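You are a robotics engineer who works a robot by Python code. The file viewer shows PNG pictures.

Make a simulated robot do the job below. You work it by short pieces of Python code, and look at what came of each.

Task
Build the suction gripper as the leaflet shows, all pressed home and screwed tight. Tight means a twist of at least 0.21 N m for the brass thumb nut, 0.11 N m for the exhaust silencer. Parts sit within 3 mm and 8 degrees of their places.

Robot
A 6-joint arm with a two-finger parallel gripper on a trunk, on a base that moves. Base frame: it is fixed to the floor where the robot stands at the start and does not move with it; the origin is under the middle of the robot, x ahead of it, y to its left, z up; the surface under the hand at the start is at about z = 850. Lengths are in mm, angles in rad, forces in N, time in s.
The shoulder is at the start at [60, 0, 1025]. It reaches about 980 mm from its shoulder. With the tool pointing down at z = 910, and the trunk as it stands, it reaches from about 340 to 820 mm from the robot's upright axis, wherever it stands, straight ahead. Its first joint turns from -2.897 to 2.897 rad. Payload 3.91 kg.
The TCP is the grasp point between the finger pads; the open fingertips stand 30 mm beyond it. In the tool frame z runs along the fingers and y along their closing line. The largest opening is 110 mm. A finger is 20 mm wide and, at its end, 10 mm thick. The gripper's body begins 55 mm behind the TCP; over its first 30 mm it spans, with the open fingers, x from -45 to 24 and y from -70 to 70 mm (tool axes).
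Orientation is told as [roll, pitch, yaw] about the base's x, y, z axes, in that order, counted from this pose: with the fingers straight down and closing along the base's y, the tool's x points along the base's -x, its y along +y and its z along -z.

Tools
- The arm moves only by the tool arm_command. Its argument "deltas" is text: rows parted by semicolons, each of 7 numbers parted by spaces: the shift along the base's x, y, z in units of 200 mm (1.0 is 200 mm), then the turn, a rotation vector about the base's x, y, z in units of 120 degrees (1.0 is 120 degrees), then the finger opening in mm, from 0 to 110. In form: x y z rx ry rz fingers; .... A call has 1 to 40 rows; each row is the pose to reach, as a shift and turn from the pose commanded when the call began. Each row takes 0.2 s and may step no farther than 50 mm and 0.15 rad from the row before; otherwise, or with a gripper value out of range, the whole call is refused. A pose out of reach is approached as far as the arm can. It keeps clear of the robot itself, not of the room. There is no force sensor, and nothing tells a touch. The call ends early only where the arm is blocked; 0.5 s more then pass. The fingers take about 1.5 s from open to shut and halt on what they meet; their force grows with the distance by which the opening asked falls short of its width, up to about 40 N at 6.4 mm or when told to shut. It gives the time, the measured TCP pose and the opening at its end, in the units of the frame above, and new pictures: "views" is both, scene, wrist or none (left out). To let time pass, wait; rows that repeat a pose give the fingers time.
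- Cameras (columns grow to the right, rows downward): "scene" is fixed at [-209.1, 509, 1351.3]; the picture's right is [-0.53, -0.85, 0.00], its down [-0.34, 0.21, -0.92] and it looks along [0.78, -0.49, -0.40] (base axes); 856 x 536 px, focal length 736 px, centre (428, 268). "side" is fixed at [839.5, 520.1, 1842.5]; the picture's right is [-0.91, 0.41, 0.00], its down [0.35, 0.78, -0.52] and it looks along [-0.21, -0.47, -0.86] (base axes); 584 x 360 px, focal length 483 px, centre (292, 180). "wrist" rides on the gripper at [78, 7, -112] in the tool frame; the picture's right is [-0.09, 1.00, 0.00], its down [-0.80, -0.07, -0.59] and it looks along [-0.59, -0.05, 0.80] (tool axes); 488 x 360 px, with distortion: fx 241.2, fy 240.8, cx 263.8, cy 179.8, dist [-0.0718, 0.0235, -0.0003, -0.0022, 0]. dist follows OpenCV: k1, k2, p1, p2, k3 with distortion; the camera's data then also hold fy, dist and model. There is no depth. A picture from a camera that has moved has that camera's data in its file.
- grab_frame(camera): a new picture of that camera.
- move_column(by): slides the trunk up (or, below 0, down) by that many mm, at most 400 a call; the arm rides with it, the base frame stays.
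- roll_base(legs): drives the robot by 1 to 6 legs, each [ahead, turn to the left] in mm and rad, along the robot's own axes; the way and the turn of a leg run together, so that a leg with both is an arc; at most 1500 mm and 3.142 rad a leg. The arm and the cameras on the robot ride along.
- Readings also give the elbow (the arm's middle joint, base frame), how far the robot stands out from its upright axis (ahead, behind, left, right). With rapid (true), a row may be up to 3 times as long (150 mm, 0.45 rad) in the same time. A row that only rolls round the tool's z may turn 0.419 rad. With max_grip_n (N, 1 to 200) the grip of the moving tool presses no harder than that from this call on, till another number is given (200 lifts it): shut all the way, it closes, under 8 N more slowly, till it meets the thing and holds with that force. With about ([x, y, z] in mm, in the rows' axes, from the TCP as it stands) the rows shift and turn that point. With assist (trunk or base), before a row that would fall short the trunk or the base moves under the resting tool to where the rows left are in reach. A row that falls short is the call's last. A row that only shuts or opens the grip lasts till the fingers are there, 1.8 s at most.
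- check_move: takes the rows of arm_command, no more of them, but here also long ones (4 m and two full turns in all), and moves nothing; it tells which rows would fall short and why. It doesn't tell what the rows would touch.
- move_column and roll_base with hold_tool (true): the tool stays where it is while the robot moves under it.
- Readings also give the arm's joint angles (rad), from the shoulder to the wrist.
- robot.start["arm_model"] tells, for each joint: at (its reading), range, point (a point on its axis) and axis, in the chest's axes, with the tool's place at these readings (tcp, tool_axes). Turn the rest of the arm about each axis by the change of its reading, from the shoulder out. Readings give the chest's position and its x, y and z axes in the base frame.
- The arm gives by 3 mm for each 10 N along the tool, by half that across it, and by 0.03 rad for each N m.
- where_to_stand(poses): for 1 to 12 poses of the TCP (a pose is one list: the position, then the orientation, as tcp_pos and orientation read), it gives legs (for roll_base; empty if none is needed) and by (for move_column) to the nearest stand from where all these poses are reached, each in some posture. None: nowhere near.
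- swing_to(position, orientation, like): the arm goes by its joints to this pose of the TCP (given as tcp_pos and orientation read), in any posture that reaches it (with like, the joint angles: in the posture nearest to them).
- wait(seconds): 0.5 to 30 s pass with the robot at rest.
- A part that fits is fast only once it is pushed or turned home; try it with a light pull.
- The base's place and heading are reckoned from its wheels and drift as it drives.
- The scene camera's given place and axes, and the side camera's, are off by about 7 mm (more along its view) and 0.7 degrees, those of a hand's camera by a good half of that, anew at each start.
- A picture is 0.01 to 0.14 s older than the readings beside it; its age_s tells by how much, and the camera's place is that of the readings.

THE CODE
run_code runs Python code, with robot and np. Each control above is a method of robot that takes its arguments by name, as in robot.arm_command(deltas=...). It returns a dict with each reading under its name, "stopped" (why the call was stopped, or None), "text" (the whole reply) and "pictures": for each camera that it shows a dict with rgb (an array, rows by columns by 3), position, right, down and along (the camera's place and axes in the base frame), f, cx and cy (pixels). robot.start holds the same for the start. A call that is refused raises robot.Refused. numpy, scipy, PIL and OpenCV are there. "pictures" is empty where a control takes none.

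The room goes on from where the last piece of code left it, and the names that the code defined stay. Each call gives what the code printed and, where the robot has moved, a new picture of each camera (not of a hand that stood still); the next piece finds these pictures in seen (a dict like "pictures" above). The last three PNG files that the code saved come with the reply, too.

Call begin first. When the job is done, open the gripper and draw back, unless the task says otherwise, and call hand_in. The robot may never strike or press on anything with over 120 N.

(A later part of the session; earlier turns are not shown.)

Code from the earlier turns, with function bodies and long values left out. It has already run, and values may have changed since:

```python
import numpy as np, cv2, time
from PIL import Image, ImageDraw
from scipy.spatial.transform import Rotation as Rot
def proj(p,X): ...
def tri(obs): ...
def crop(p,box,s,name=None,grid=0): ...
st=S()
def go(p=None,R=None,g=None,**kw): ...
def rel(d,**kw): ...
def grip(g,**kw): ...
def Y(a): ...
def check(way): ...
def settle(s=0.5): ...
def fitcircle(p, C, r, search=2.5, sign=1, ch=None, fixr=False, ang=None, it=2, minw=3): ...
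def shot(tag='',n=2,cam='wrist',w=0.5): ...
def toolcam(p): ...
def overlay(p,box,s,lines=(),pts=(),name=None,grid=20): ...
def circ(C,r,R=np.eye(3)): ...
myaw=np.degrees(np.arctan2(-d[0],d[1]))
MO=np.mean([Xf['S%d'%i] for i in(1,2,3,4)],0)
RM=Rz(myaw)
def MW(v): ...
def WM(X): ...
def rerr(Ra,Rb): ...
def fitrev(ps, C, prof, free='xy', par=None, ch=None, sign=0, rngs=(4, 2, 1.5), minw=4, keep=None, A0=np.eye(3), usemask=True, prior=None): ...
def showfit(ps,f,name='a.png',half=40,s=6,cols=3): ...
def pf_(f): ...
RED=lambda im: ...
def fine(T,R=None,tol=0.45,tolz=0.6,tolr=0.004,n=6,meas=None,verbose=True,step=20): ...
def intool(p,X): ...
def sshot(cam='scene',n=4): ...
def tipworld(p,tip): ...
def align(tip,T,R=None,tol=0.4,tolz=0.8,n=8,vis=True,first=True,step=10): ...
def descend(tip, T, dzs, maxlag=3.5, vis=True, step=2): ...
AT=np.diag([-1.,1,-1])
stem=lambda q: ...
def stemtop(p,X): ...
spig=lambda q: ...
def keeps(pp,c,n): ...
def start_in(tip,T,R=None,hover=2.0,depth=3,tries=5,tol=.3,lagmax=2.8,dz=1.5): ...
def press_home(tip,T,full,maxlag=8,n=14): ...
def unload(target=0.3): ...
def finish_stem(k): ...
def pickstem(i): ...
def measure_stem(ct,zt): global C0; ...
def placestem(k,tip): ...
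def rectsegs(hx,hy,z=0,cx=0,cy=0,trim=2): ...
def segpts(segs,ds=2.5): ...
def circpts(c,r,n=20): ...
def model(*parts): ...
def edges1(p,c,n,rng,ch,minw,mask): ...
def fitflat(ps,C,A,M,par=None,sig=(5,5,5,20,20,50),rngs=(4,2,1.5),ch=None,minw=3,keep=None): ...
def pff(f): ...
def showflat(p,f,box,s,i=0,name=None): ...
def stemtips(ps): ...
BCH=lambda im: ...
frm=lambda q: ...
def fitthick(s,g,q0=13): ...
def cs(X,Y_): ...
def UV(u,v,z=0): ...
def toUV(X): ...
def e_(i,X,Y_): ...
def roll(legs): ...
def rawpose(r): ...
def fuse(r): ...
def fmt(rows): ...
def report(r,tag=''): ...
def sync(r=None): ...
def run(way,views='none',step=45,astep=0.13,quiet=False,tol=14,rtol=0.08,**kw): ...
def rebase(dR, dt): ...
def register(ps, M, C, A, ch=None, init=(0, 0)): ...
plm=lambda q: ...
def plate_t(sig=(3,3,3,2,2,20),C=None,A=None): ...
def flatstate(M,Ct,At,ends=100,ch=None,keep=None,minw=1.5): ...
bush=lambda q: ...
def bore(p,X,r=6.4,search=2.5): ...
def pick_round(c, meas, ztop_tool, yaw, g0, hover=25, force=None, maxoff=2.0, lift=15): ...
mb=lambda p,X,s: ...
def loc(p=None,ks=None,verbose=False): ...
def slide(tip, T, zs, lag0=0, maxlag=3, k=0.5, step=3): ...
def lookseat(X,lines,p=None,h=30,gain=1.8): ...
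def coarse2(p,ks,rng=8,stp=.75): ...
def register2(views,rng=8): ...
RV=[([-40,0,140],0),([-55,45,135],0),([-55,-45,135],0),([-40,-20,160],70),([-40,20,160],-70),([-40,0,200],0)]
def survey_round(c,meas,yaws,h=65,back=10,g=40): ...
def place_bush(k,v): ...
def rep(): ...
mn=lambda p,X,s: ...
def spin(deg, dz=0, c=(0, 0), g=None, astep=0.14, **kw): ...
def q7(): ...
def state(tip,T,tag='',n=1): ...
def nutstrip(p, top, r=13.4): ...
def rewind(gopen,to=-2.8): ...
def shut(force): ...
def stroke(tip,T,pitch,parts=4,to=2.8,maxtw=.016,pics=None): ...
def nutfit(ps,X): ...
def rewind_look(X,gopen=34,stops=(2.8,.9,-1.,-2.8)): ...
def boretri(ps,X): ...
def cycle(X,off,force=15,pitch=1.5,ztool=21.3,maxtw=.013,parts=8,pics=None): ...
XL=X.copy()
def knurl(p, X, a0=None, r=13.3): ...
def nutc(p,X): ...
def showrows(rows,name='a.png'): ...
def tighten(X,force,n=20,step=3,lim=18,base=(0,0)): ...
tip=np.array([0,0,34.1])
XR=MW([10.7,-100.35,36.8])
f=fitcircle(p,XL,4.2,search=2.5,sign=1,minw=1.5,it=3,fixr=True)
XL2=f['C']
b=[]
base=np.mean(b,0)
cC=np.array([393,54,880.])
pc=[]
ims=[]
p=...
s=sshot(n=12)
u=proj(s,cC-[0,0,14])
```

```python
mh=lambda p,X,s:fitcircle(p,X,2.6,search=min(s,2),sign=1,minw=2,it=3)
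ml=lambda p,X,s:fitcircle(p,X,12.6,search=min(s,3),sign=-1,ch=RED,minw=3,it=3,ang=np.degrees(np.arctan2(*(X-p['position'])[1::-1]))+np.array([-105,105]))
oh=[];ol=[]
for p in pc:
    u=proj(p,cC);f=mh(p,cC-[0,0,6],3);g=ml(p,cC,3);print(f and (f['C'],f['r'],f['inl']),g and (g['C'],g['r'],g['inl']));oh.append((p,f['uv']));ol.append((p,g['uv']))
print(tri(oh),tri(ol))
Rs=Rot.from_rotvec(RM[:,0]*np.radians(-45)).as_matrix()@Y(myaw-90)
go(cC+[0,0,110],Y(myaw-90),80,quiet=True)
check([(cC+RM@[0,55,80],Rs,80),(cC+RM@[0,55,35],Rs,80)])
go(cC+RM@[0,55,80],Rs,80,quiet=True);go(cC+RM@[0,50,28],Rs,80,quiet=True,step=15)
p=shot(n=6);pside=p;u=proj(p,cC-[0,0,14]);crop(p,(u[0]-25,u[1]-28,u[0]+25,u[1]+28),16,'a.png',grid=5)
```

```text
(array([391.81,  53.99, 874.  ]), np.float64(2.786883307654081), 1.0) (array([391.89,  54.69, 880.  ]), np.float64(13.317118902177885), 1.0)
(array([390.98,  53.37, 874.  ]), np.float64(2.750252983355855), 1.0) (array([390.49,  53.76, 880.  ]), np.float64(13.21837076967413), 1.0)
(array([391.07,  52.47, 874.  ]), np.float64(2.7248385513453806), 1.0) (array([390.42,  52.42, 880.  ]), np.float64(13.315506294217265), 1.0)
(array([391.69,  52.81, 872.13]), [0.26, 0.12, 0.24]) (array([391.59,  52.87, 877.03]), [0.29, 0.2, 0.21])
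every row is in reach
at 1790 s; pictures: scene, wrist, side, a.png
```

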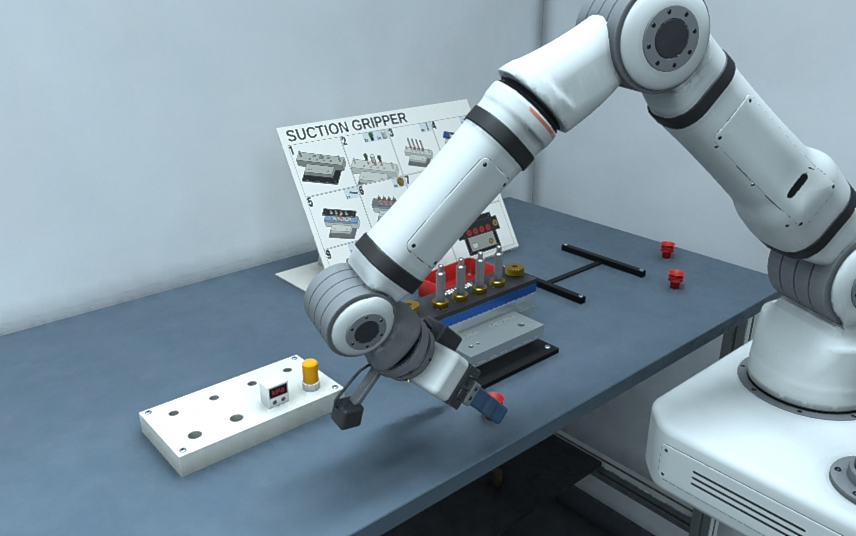

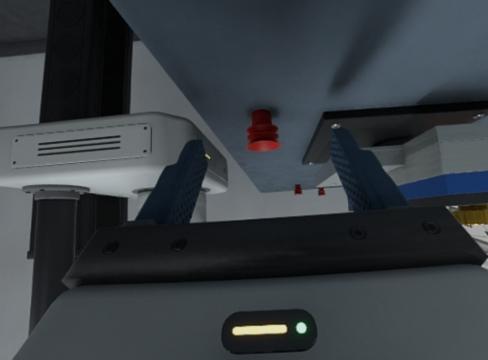

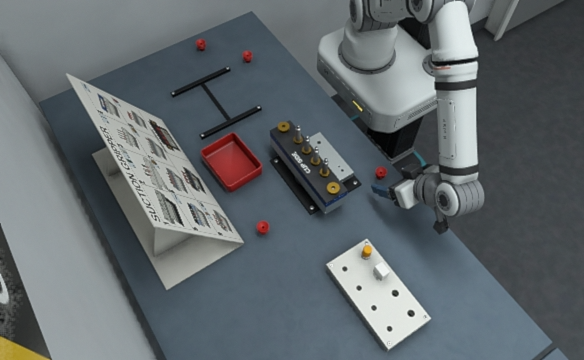

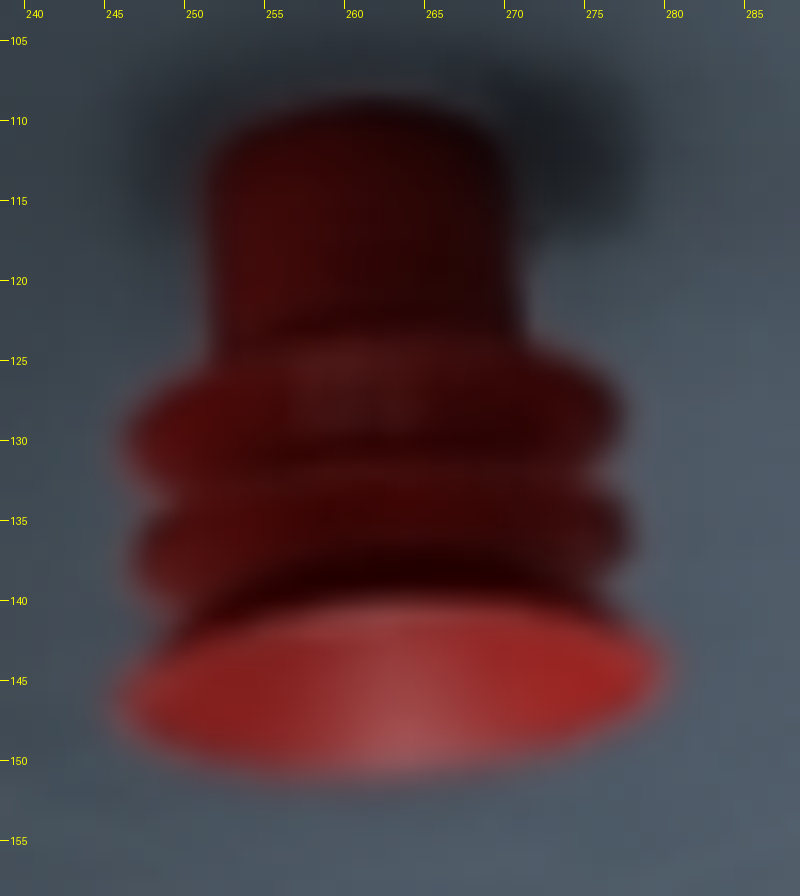

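```python
cC=np.array([391.6,52.85,877.])
prof=lambda q:[(q[0]-.6,-q[1]),(q[0],-q[1]+.6),(q[0],-q[2]-2.5),(q[3]-.6,-q[2]-1),(q[3],-q[2]),(q[3]-.6,-q[2]+1),(9.5,-(q[2]+q[4])/2),(q[5]-.6,-q[4]-1),(q[5],-q[4]),(q[5]-.6,-q[4]+1),(9,-4.5),(q[6],-.5),(q[6],0)]
f=fitrev(pc+[pside],cC,prof,free='xyz',par=[7.8,26,13,12.5,7.3,12.3,13.4],ch=RED,rngs=(3,2,1.5),minw=2);pf_(f)
showfit(pc+[pside],f,half=28,s=7,cols=4);CUP=f['prof'];cC=f['C']
go(cC+RM@[0,55,90],Rs,80,quiet=True,step=20);go(cC+[0,0,180],Y(myaw-45),110,quiet=True)
W0,w0=st.W.copy(),st.w.copy()
ps=register2(RV)
ps2=[]
for vv,ya in (([0,0,150],0),([0,-10,150],-90),([0,10,150],90),([0,45,150],-90),([0,-45,150],-90)):
    go(MW(vv),Y(myaw+ya),quiet=True);ps2.append(loc(shot(n=3),verbose=True))
TIP=stemtips(ps2)
```

```text
C [391.39  52.93 877.78] tilt [0. 0.] par [ 7.62 27.68 13.39 12.43  7.75 12.25 13.34] n 279 inl 0.84 med 0.15
[ 1.  -0.5  0. ] ['EX', 'P1', 'P2', 'B1', 'B2']
[ 1.75 -0.5   0.  ] ['EX', 'P1', 'P2', 'B1']
[ 1.  -0.5  0. ] ['EX', 'P1', 'P2', 'B1', 'B2']
[ 1.  -0.5  0. ] ['EX', 'P1', 'P2', 'B2']
[ 1.  -0.5  0. ] ['EX', 'P1', 'P2', 'B1']
[ 0.25 -0.5   0.  ] ['EX', 'P1', 'P2', 'B1', 'B2']
offset [ 0.77 -0.38 -0.35 -0.07] rms 0.3460047986663618
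loc ['EX', 'P1', 'P2', 'B2'] [-0.44 -0.43  0.27 -0.15  0.33 -0.32] 0.08802256028436525
loc ['EX', 'P1', 'P2'] [-0.05 -0.24 -0.07  0.08  0.    0.43] 0.10787771253008015
loc ['EX', 'P1', 'P2'] [-0.09 -0.19 -0.09 -0.14 -0.02 -0.46] 0.09727953876954706
loc ['EX', 'P1', 'P2', 'B1'] [ 0.32 -0.14 -0.21  0.19  0.03  0.56] 0.15422008178096744
loc ['EX', 'P2'] [-0.8  -0.33  0.13 -0.04  0.13  0.1 ] 0.02794600213500759
S1 [ 0.46 53.97 83.04] [0.04, 0.13, 0.1]
S2 [ 0.17 17.89 82.93] [0.12, 0.09, 0.05, 0.03]
S3 [  0.07 -18.11  82.74] [0.27, 0.22, 0.17, 0.08, 0.04]
S4 [ -0.03 -54.08  82.88] [0.27, 0.12, 0.17, 0.12]
at 1827 s; pictures: scene, wrist, side, a.png
```

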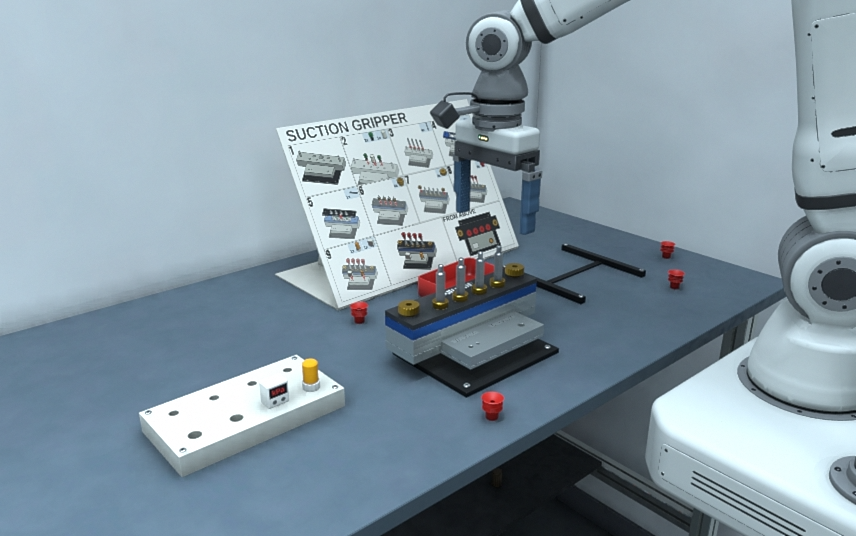

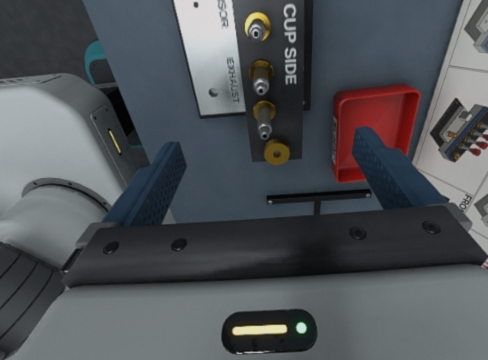

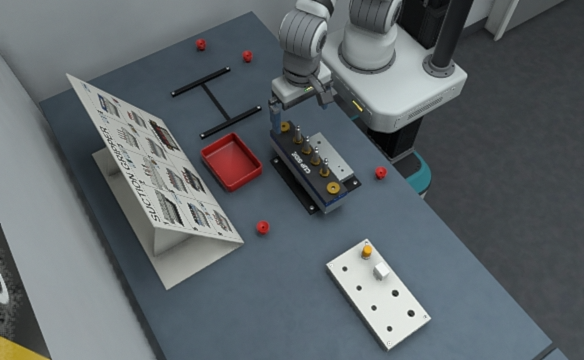

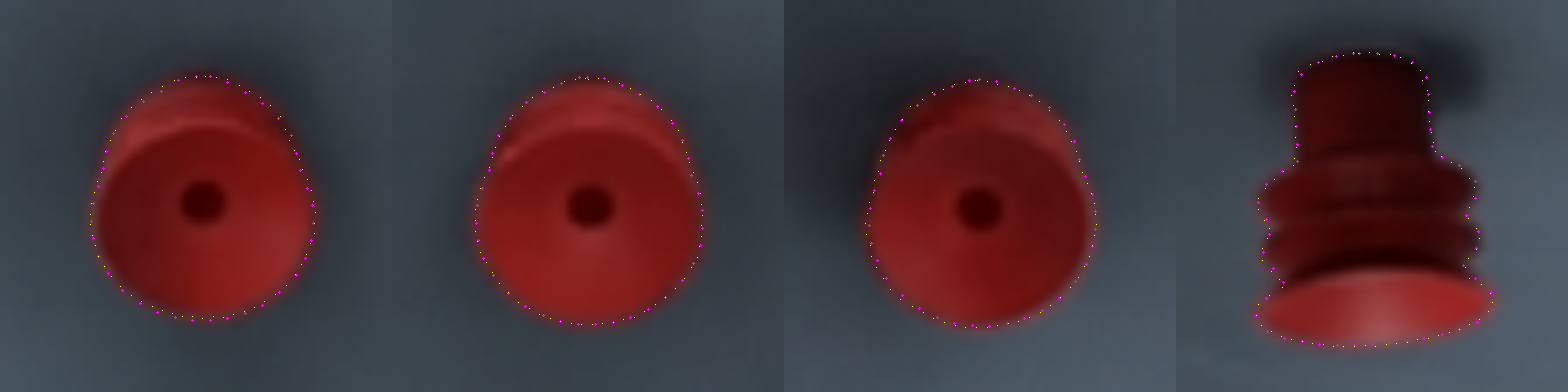

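```python
src='''
def cupfit(p,v,free='xyab'):
    # v: hole centre in the tool frame; fit in tool axes
    q=toolcam(p);q['cam']='wrist'
    return q
def cupcheck(v,name='a.png'):
    p=shot(n=4);f=mh(p,tipworld(p,v),1.5);v=intool(p,f['C'])
    A0=p['R']@AT;top=f['C']+A0@[0,0,5.3]
    g=ml(p,top,1.5)
    ft=fitrev([p],top,CUP,free='xyab',ch=RED,rngs=(2,1.5),minw=2,A0=A0,prior=np.array([.3,.3,.1,.1]))
    bot=intool(p,ft['C']+ft['A']@[0,0,-27.3])
    print('hole',v,'lip',intool(p,g['C']),'fit top',intool(p,ft['C']),'bottom',bot,'tilt',ft['tilt'],'inl %.2f'%ft['inl'],'g',p['g'])
    showfit([p],ft,name=name,half=36,s=9);return v,bot
'''
exec(src)
hC=cC-[0,0,5.5]
go([hC[0],hC[1],1060],Y(myaw-90),42,quiet=True)
vc=pick_round(hC,mh,17.3,myaw-90,42,force=25,lift=30)
vc,bot=cupcheck(vc)
```

```text
fine 3 at [390.86  53.76 924.43] err [-0.52  0.83 -0.15] rot [ 0.5 -6.  -1.6]
seen [390.68  52.72 872.28] 2.86 1.0
fine 4 at [390.18  52.27 889.11] err [-0.5  -0.45 -0.47] rot [-4.   2.6  1.3]
in tool [-0.07  0.61 16.83] 2.95 1.0
gripped [-0.4  -0.05 16.78] 25.0 2.96
lifted [-0.35 -0.1  16.78] 25.0 2.88
hole [-0.41  0.01 16.78] lip [-0.78 -0.06 11.48] fit top [-0.3   0.07 11.48] bottom [-0.12 -0.55 38.77] tilt [ 3.23 23.35] inl 0.98 g 25.0
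at 1848 s; pictures: scene, wrist, side, a.png
```

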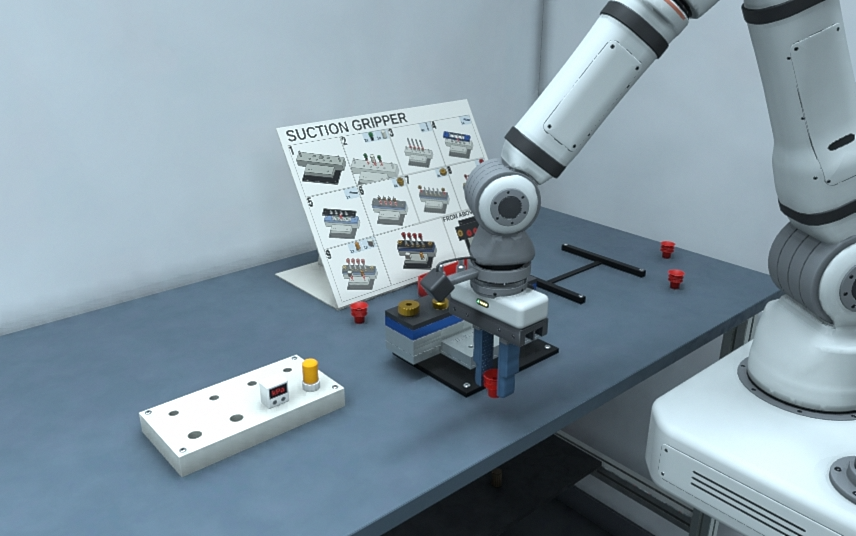

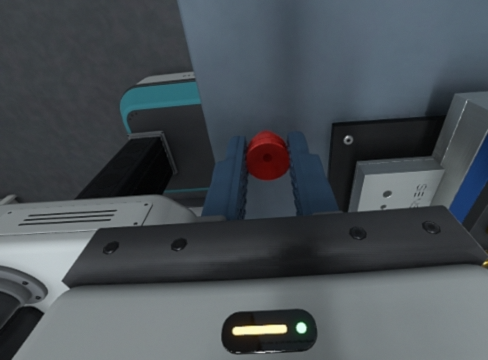

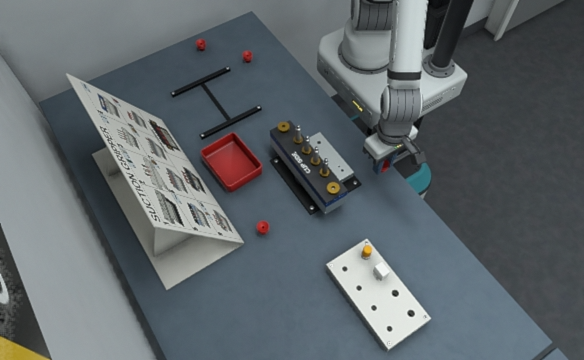

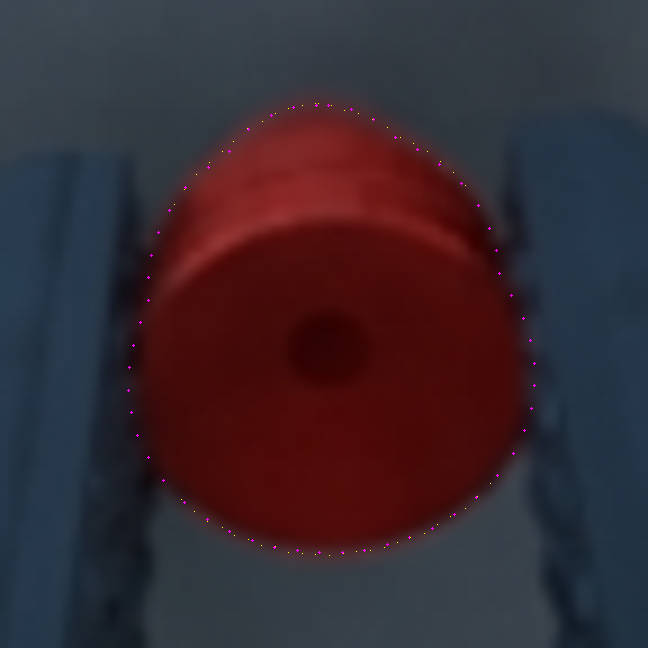

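```python
def cup_over(k,vc,bot):
    global tip,Tc
    tip=np.array([(vc[0]+bot[0])/2,(bot[1])*.3,vc[2]+22.0])
    st.held=(np.array([vc[0],0,vc[2]-5.3]),AT,CUP)
    go([st.p[0],st.p[1],1090],quiet=True,step=30)
    Tc=TIP[k].copy();Tc[2]=MO[2]+82.9
    go([Tc[0],Tc[1],1090],Y(myaw-90),quiet=True,step=35);settle();sync()
    go(Tc+[0,0,tip[2]+28],Y(myaw-90),quiet=True,step=12)
    p=loc(shot(n=3),verbose=True);f=stemtop(p,Tc)
    print('stem tip seen',f and (RM.T@(f['C']-Tc),round(f['r'],2),f['inl']),'cup',intool(p,mh(p,tipworld(p,vc),1.5)['C']))
    align(tip,Tc+[0,0,2.5],Y(myaw-90),tol=.35,step=6)
    return st.pic['t'][2]-st.p[2]
lag0=cup_over('S4',vc,bot)
ok=slide(tip,Tc,[1,-.7,-2.2,-3.7,-5.5,-7.5],lag0,maxlag=2.5);print(ok)
```

```text
loc ['EX'] [-0.09 -0.21  0.01 -0.03  0.02  0.01] 0.003911048794569277
stem tip seen (array([0.04, 0.27, 0.  ]), np.float64(1.56), 1.0) cup [-0.38 -0.06 16.78]
align 8 tip err [ 1.2   0.15 -0.13] rot [ 4.  -1.7  1.1]
  tip [0.03 0.01 1.92] lag 0.9 1 side [ 0.6 -0.1]
  tip [ 0.35 -0.3  -0.71] lag -0.0 1 side [ 0.9 -0.4]
  tip [ 0.37 -0.46 -1.76] lag 0.4 1 side [ 1.1 -0.8]
  tip [ 0.47 -0.46 -2.61] lag 1.1 1 side [ 1.4 -1. ]
  tip [ 0.   -0.02 -3.33] lag 2.2 1 side [ 1.1 -0.8]
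  tip [ 0.18  0.08 -4.43] lag 3.1 1 side [ 1.2 -0.7]
False
at 1869 s; pictures: scene, wrist, side
```

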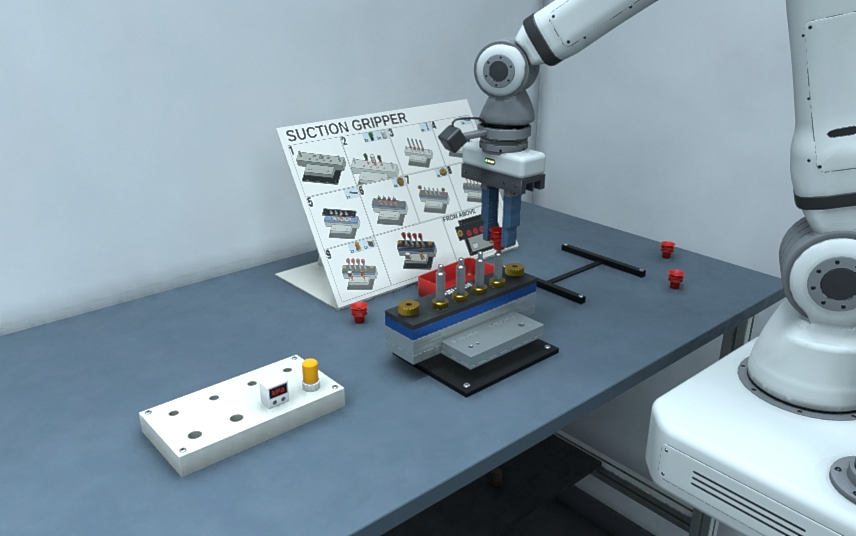

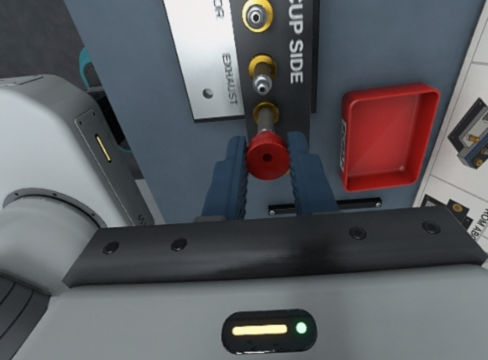

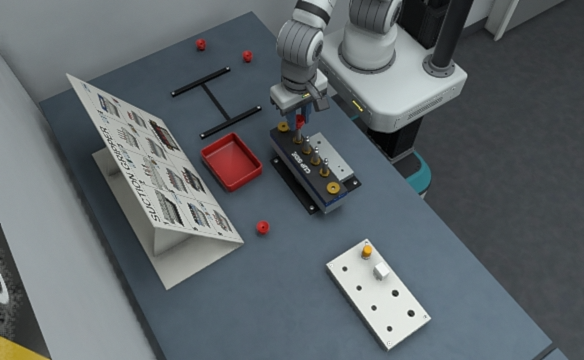

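```python
def cupside(k,name='b.png'):
    s=sshot(n=10);X=TIP[k];u=proj(s,X);q=dict(s);q['rgb']=np.clip(s['rgb']*1.3,0,255).astype(np.uint8)
    crop(q,(u[0]-25,u[1]-30,u[0]+25,u[1]+20),14,name)
v2,b2=cupcheck(vc);cupside('S4')
```

```text
hole [-0.36 -0.05 16.78] lip [-0.64  0.03 11.48] fit top [-0.07 -0.11 11.48] bottom [-0.23 -0.03 38.78] tilt [-5.39 -3.73] inl 0.96 g 25.0
at 1869 s; pictures: scene, wrist, side, a.png, b.png
```

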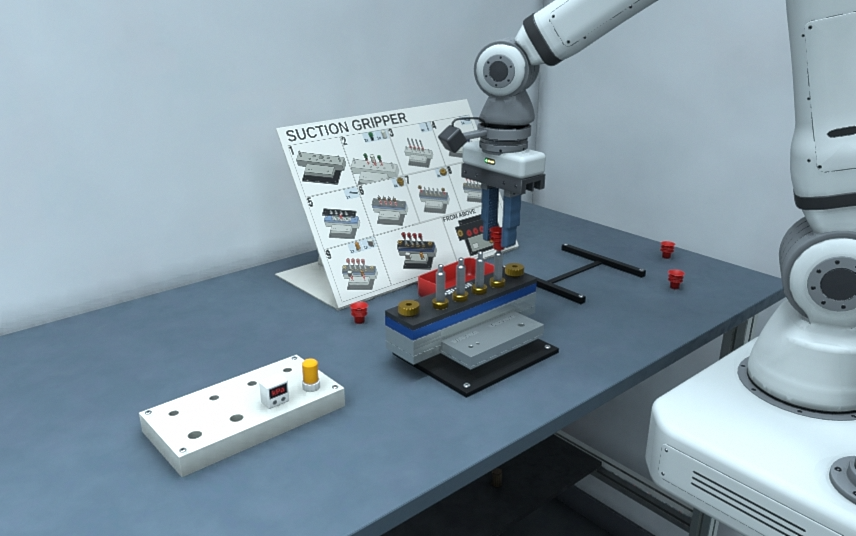

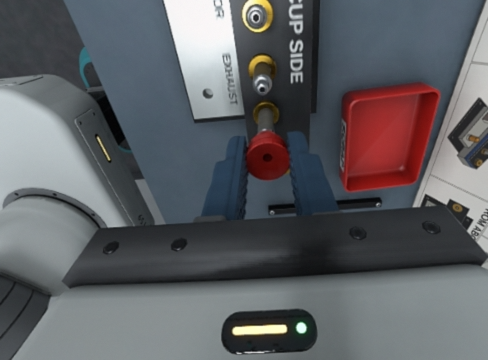

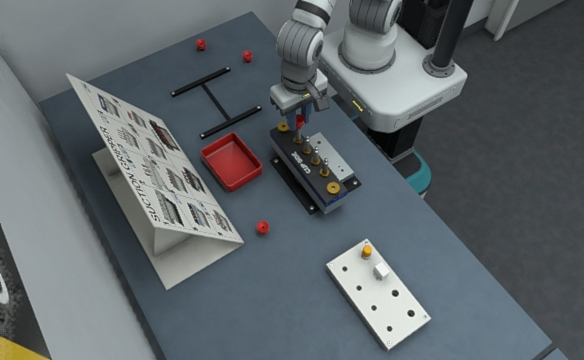

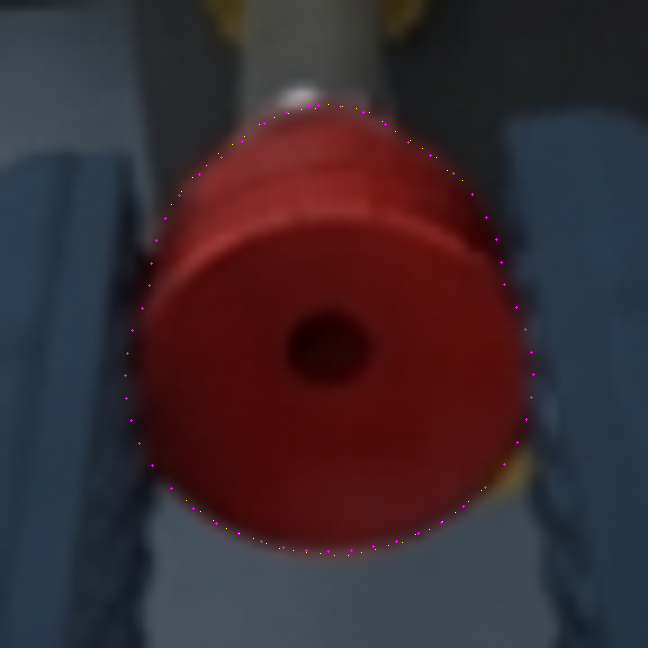

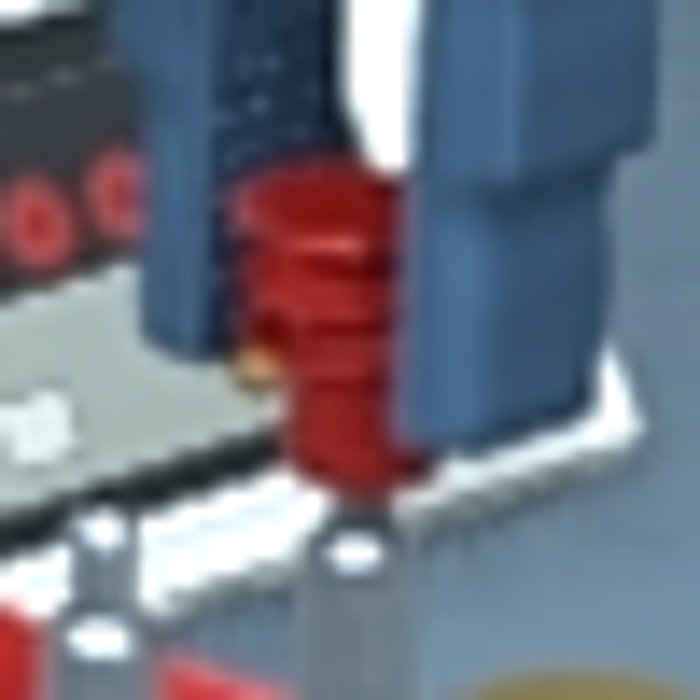

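```python
shut(200);rel(RM@[.8,-.5,0],quiet=True,tol=25)
descend(tip,Tc,[2]*10,maxlag=8.5+lag0)
v2,b2=cupcheck(vc);cupside('S4')
```

```text
tip rel [ 0.6  -0.54 -5.8 ] lag 3.6 read z 1027.7 g 24.7 rot [ 4. -3. -1.]
  tip rel [ 0.63 -0.82 -8.41] lag 3.0 read z 1025.0 g 24.7 rot [ 6. -4. -0.]
  tip rel [  0.34  -0.96 -10.37] lag 3.0 read z 1023.1 g 24.7 rot [ 6. -4. -1.]
  tip rel [  0.37  -0.78 -11.22] lag 4.1 read z 1022.2 g 24.7 rot [ 7. -7.  1.]
  tip rel [  0.41  -0.86 -11.22] lag 6.1 read z 1022.3 g 24.7 rot [ 9. -8. -0.]
  tip rel [  0.47  -0.82 -11.6 ] lag 7.8 read z 1021.9 g 24.7 rot [ 9. -7. -1.]
  tip rel [  0.51  -0.75 -11.89] lag 9.5 read z 1021.6 g 24.7 rot [ 7. -7. -1.]
hole [-0.39 -0.04 16.78] lip [-0.74  0.06 11.48] fit top [ 0.   -0.3  11.48] bottom [-0.44  0.2  38.77] tilt [-13.22 -20.75] inl 0.93 g 24.7
at 1878 s; pictures: scene, wrist, side, a.png, b.png
```

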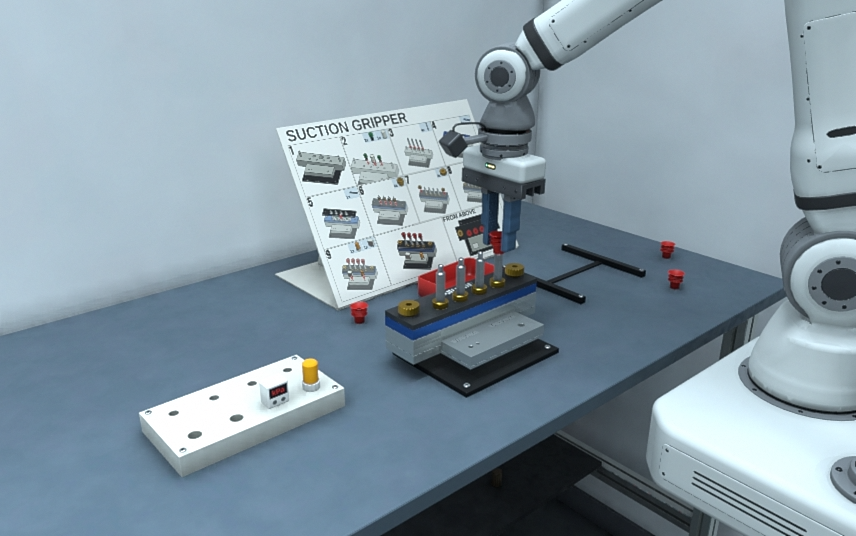

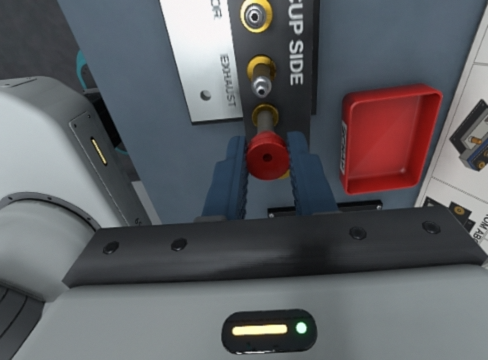

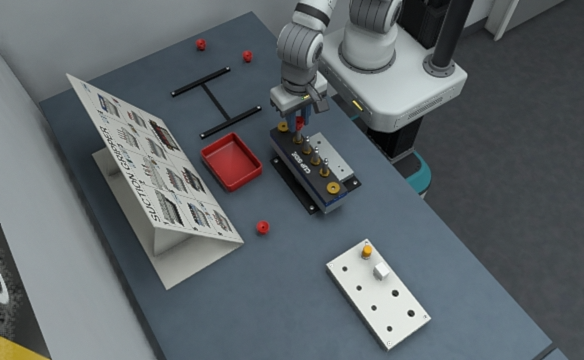

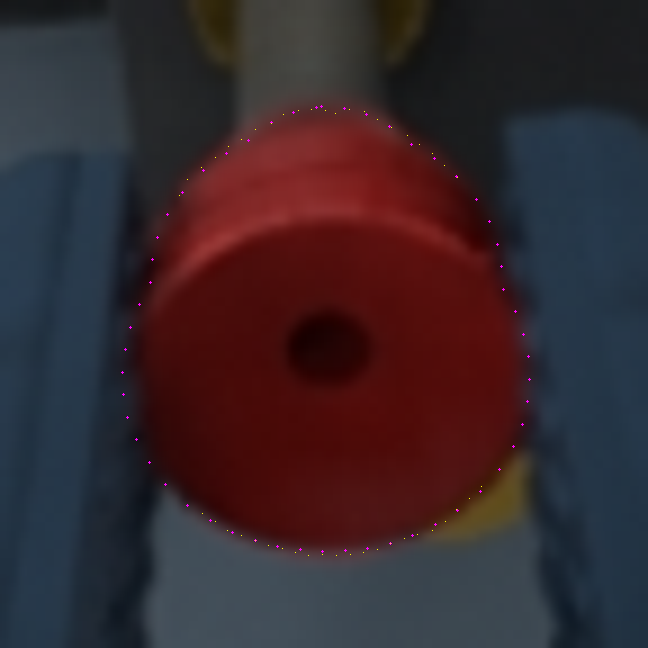

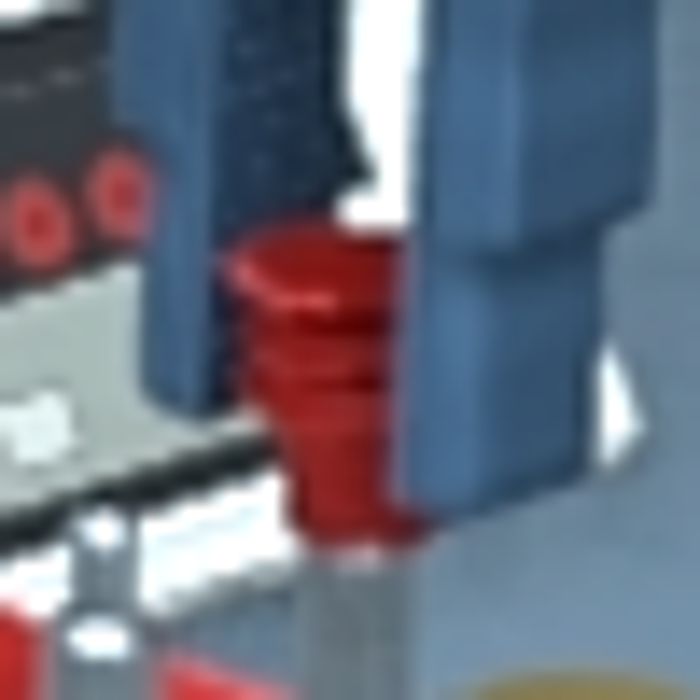

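```python
def cup_finish(lag0):
    lag=st.pic['t'][2]-st.p[2]
    descend(tip,Tc,[-(lag-lag0+1.5),7.5],maxlag=12)
    z=(tipworld(st.pic,tip)-Tc)[2]
    unload(lag0+.5);grip(36,quiet=True);settle(.5);st.held=None
    rel([0,0,30],step=8,quiet=True);rel([0,0,35],quiet=True);return z
print(cup_finish(lag0))
cB=np.array([539,-439,872.3]);cA=np.array([644,-536,872.3]);cD=np.array([705,69,872.3])
settle();sync()
go([cB[0],cB[1],1090],Y(myaw-90),42,quiet=True)
print(st.last['joint angles'])
go(cB+[0,0,110],quiet=True);p=shot(n=3)
for c in (cB,cA):
    print(proj(p,c))
overlay(p,(0,0,488,360),2,[circ(cB+[0,0,5],13.4),circ(cA+[0,0,5],13.4)],grid=0).save('a.png')
```

```text
tip rel [ 0.87 -0.84 -9.61] lag 0.6 read z 1023.9 g 24.7 rot [ 4. -3.  1.]
  tip rel [  0.63  -0.44 -10.57] lag 7.2 read z 1022.9 g 24.7 rot [ 6. -5. -1.]
-10.567931661103103
[0.511, -0.108, 0.0, 2.14, -0.002, 1.107, 1.058]
[262.4  103.91]
[344.4  189.08]
at 1891 s; pictures: scene, wrist, side, a.png
```

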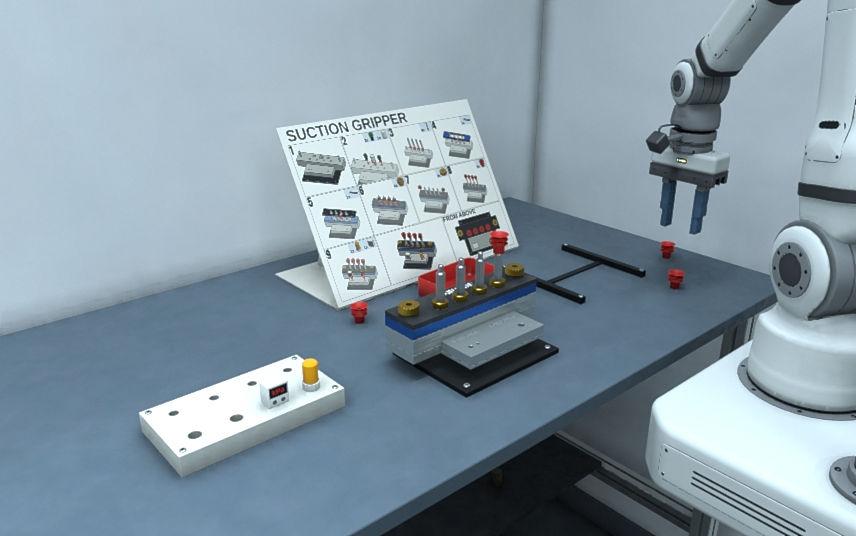

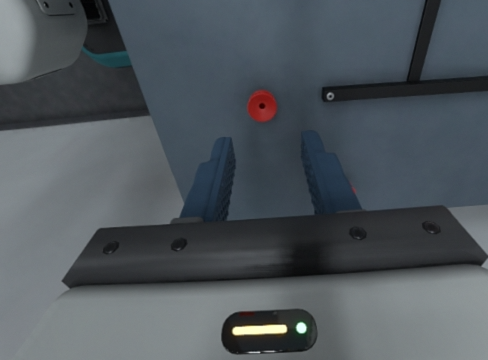

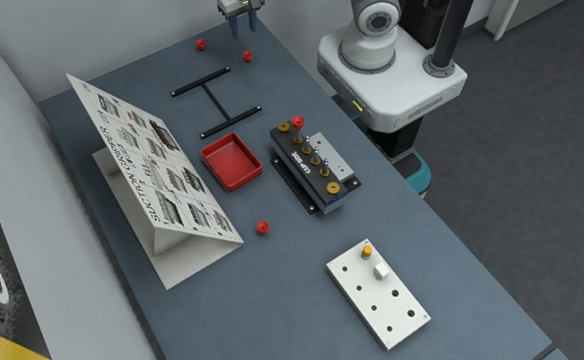

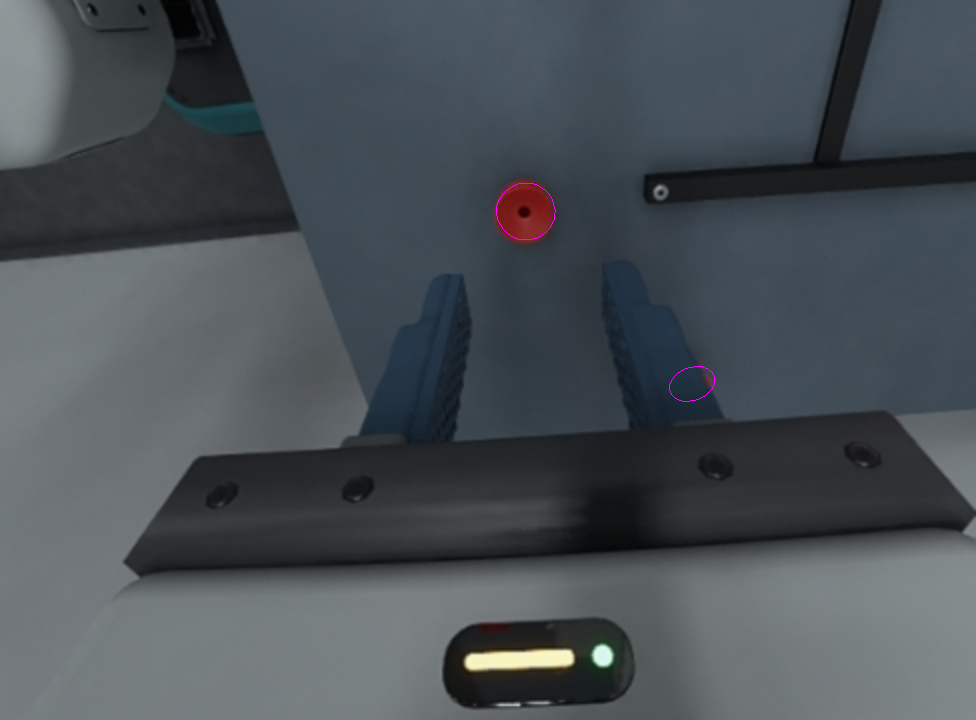

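```python
def get_cup(c,yaws,yaw):
    X=survey_round(c,mh,yaws,h=75,back=12,g=42)
    assert abs(X[2]-872.3)<3
    vc=pick_round(X,mh,17.0,yaw,42,force=25,lift=30)
    return cupcheck(vc)
vc,bot=get_cup(cB,[myaw-20,myaw-140],myaw-90)
```

```text
[ 538.55 -440.6   872.3 ] 2.86 1.0
   [ 537.71 -440.65  872.3 ] 2.86 1.0
surveyed [ 538.06 -440.39  873.27] [0.09, 0.09]
fine 1 at [ 538.43 -440.43  925.73] err [ 0.37 -0.04  0.46] rot [-1.5 -0.5  1.9]
seen [ 537.83 -440.02  873.27] 2.78 1.0
fine 1 at [ 537.79 -440.2   890.29] err [-0.04 -0.18  0.01] rot [-1.6 -1.1  1.4]
in tool [ 0.04  0.37 17.02] 2.87 1.0
gripped [-0.16  0.12 16.89] 24.9 2.92
lifted [-0.16  0.12 16.89] 24.9 2.91
hole [-0.15  0.1  16.89] lip [-0.53  0.15 11.59] fit top [ 0.13  0.19 11.59] bottom [-0.23  0.15 38.89] tilt [-13.18  -0.67] inl 1.00 g 24.9
at 1912 s; pictures: scene, wrist, side, a.png
```

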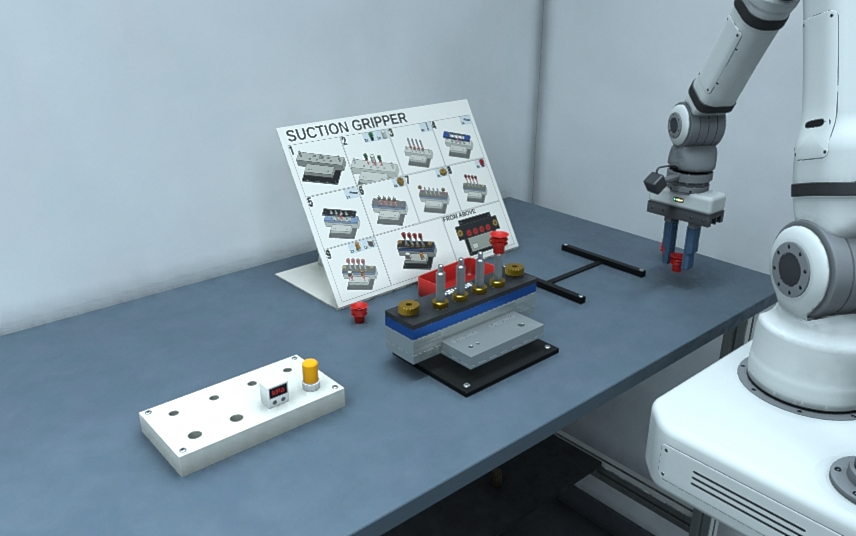

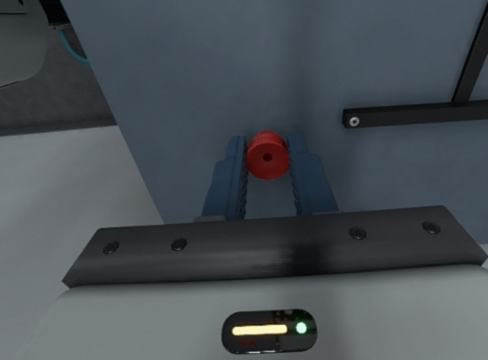

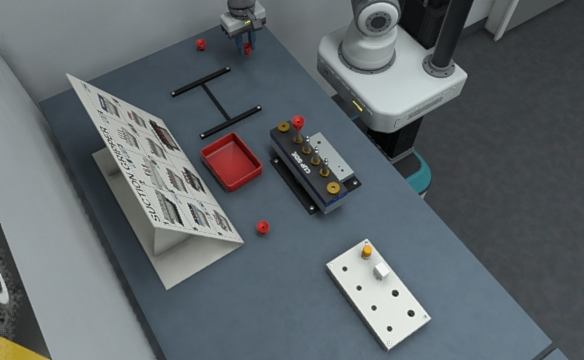

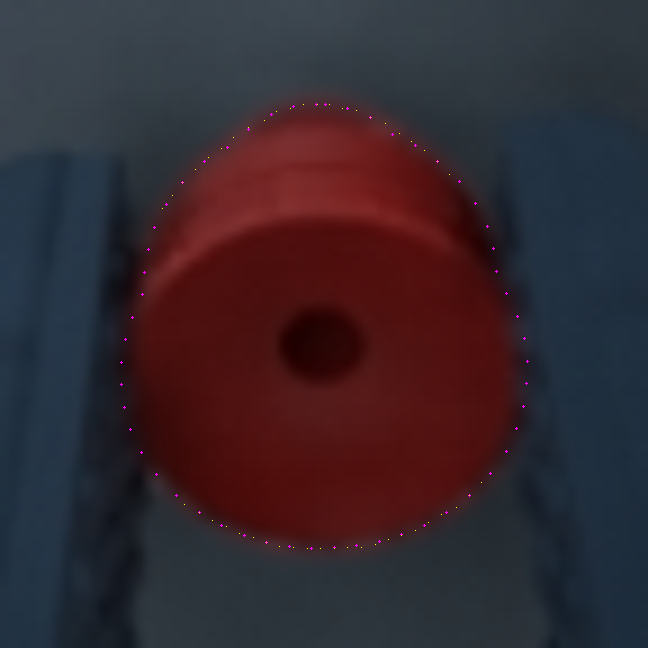

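```python
def cup_press(lag0):
    ok=slide(tip,Tc,[1,-.7,-2.2,-4,-6,-8],lag0,maxlag=2.5,k=.35)
    z=(tipworld(st.pic,tip)-Tc)[2];assert z<-2.5,z
    shut(200)
    descend(tip,Tc,[2]*10,maxlag=8.5+lag0)
    z=(tipworld(st.pic,tip)-Tc)[2];print('end',z);return z
lag0=cup_over('S3',vc,bot)
z=cup_press(lag0)
v2,b2=cupcheck(vc);cupside('S3')
```

```text
loc ['EX', 'P1', 'P2'] [ 0.5  -0.98 -0.19 -0.   -0.11  0.33] 0.08518200831044584
stem tip seen (array([ 0.13, -0.25,  0.  ]), np.float64(1.56), 0.9166666666666666) cup [-0.16  0.12 16.89]
align 1 tip err [ 0.14  0.18 -0.53] rot [-2.  -1.7  1.5]
  tip [ 0.46 -0.61  1.6 ] lag 0.6 3 side [ 0.4 -0.5]
  tip [ 0.28 -0.13 -0.4 ] lag 0.3 3 side [ 0.4 -0.3]
  tip [-0.2  -0.67 -0.73] lag 1.5 3 side [-0.1 -0.9]
  tip [-0.26 -0.55 -2.29] lag 1.7 3 side [-0.2 -1. ]
  tip [ 0.28  0.06 -4.33] lag 1.7 3 side [ 0.3 -0.6]
  tip [ 1.    0.13 -5.13] lag 2.9 3 side [ 1.  -0.5]
  tip rel [ 0.83  0.48 -5.83] lag 3.6 read z 1028.1 g 24.4 rot [ 0. -5.  2.]
  tip rel [ 0.35  0.2  -8.55] lag 2.9 read z 1025.3 g 24.4 rot [-0. -4.  2.]
  tip rel [  0.18  -0.1  -10.18] lag 3.3 read z 1023.7 g 24.4 rot [ 0. -4.  1.]
  tip rel [  0.24  -0.32 -10.51] lag 5.0 read z 1023.4 g 24.4 rot [ 4. -5.  2.]
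  tip rel [  0.03  -0.01 -10.79] lag 6.7 read z 1023.0 g 24.4 rot [ 2. -7.  2.]
  tip rel [ -0.11  -0.07 -10.92] lag 8.6 read z 1022.8 g 24.4 rot [ 3. -8.  1.]
end -10.921305950669876
hole [-0.23  0.07 16.89] lip [-0.75  0.24 11.59] fit top [ 0.36  0.09 11.59] bottom [-0.58  0.5  38.87] tilt [-31.9  -20.22] inl 0.96 g 24.4
at 1936 s; pictures: scene, wrist, side, a.png, b.png
```

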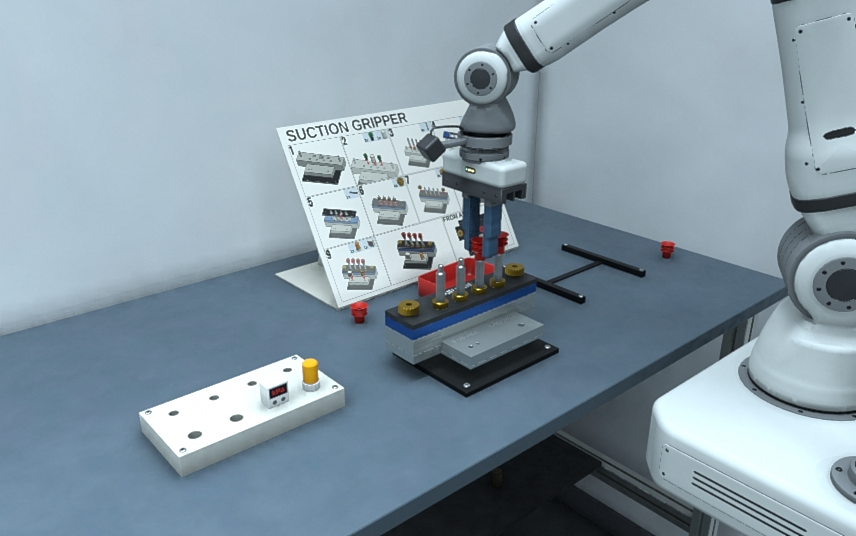

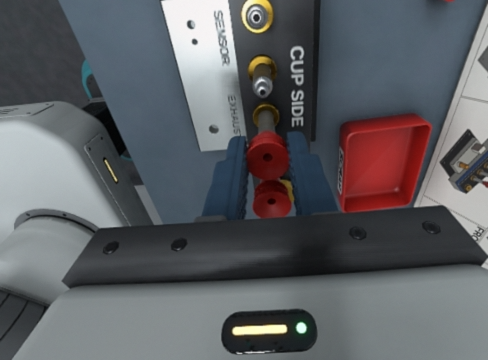

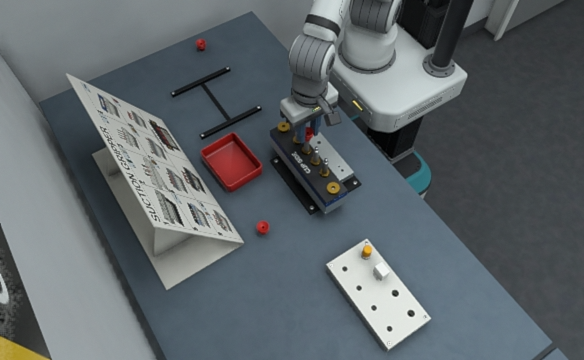

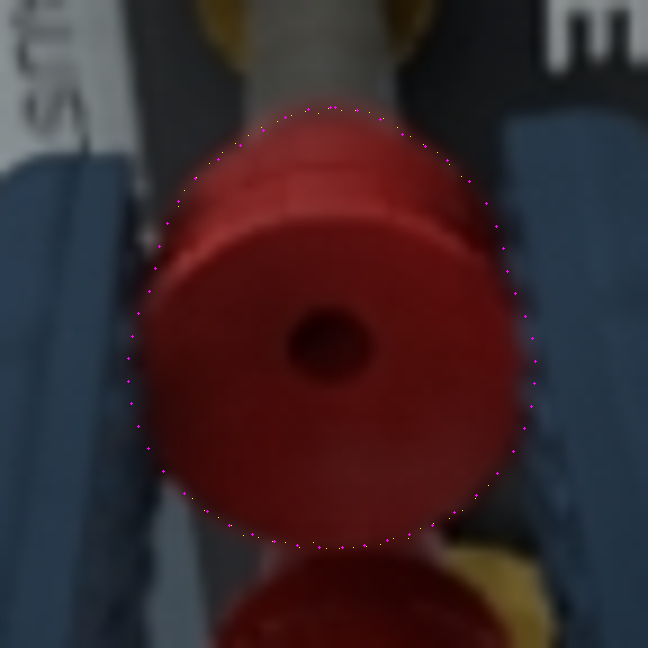

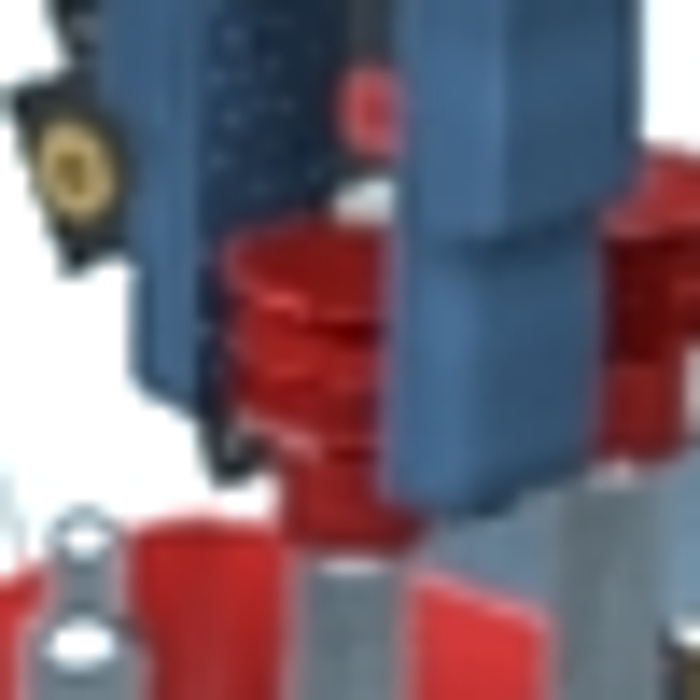

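```python
lag=st.pic['t'][2]-st.p[2]
descend(tip,Tc,[-(lag-lag0-3),-3,-1.5,-1.5],maxlag=12);cupside('S3','a.png')
descend(tip,Tc,[3,3,3,2],maxlag=8+lag0);cupside('S3','b.png')
```

```text
tip rel [ -0.26   0.   -11.2 ] lag 2.2 read z 1022.5 g 24.4 rot [ 1. -5.  2.]
  tip rel [ -0.34  -0.06 -10.81] lag -0.4 read z 1023.1 g 24.4 rot [-1. -2.  2.]
  tip rel [ -0.25  -0.05 -10.03] lag -1.1 read z 1023.9 g 24.4 rot [-0. -2.  1.]
  tip rel [ 0.49  0.82 -8.3 ] lag -0.9 read z 1025.8 g 24.4 rot [-2. -1.  3.]
  tip rel [ -0.15   0.04 -10.22] lag 0.2 read z 1023.8 g 24.4 rot [-0. -2.  2.]
  tip rel [  0.27  -0.03 -10.04] lag 3.4 read z 1024.0 g 24.4 rot [ 1. -4.  3.]
  tip rel [  0.2    0.18 -10.09] lag 6.3 read z 1024.0 g 24.4 rot [ 2. -6.  1.]
  tip rel [  0.24   0.12 -10.39] lag 8.0 read z 1023.7 g 24.4 rot [ 2. -7.  2.]
at 1945 s; pictures: scene, wrist, side, a.png, b.png
```

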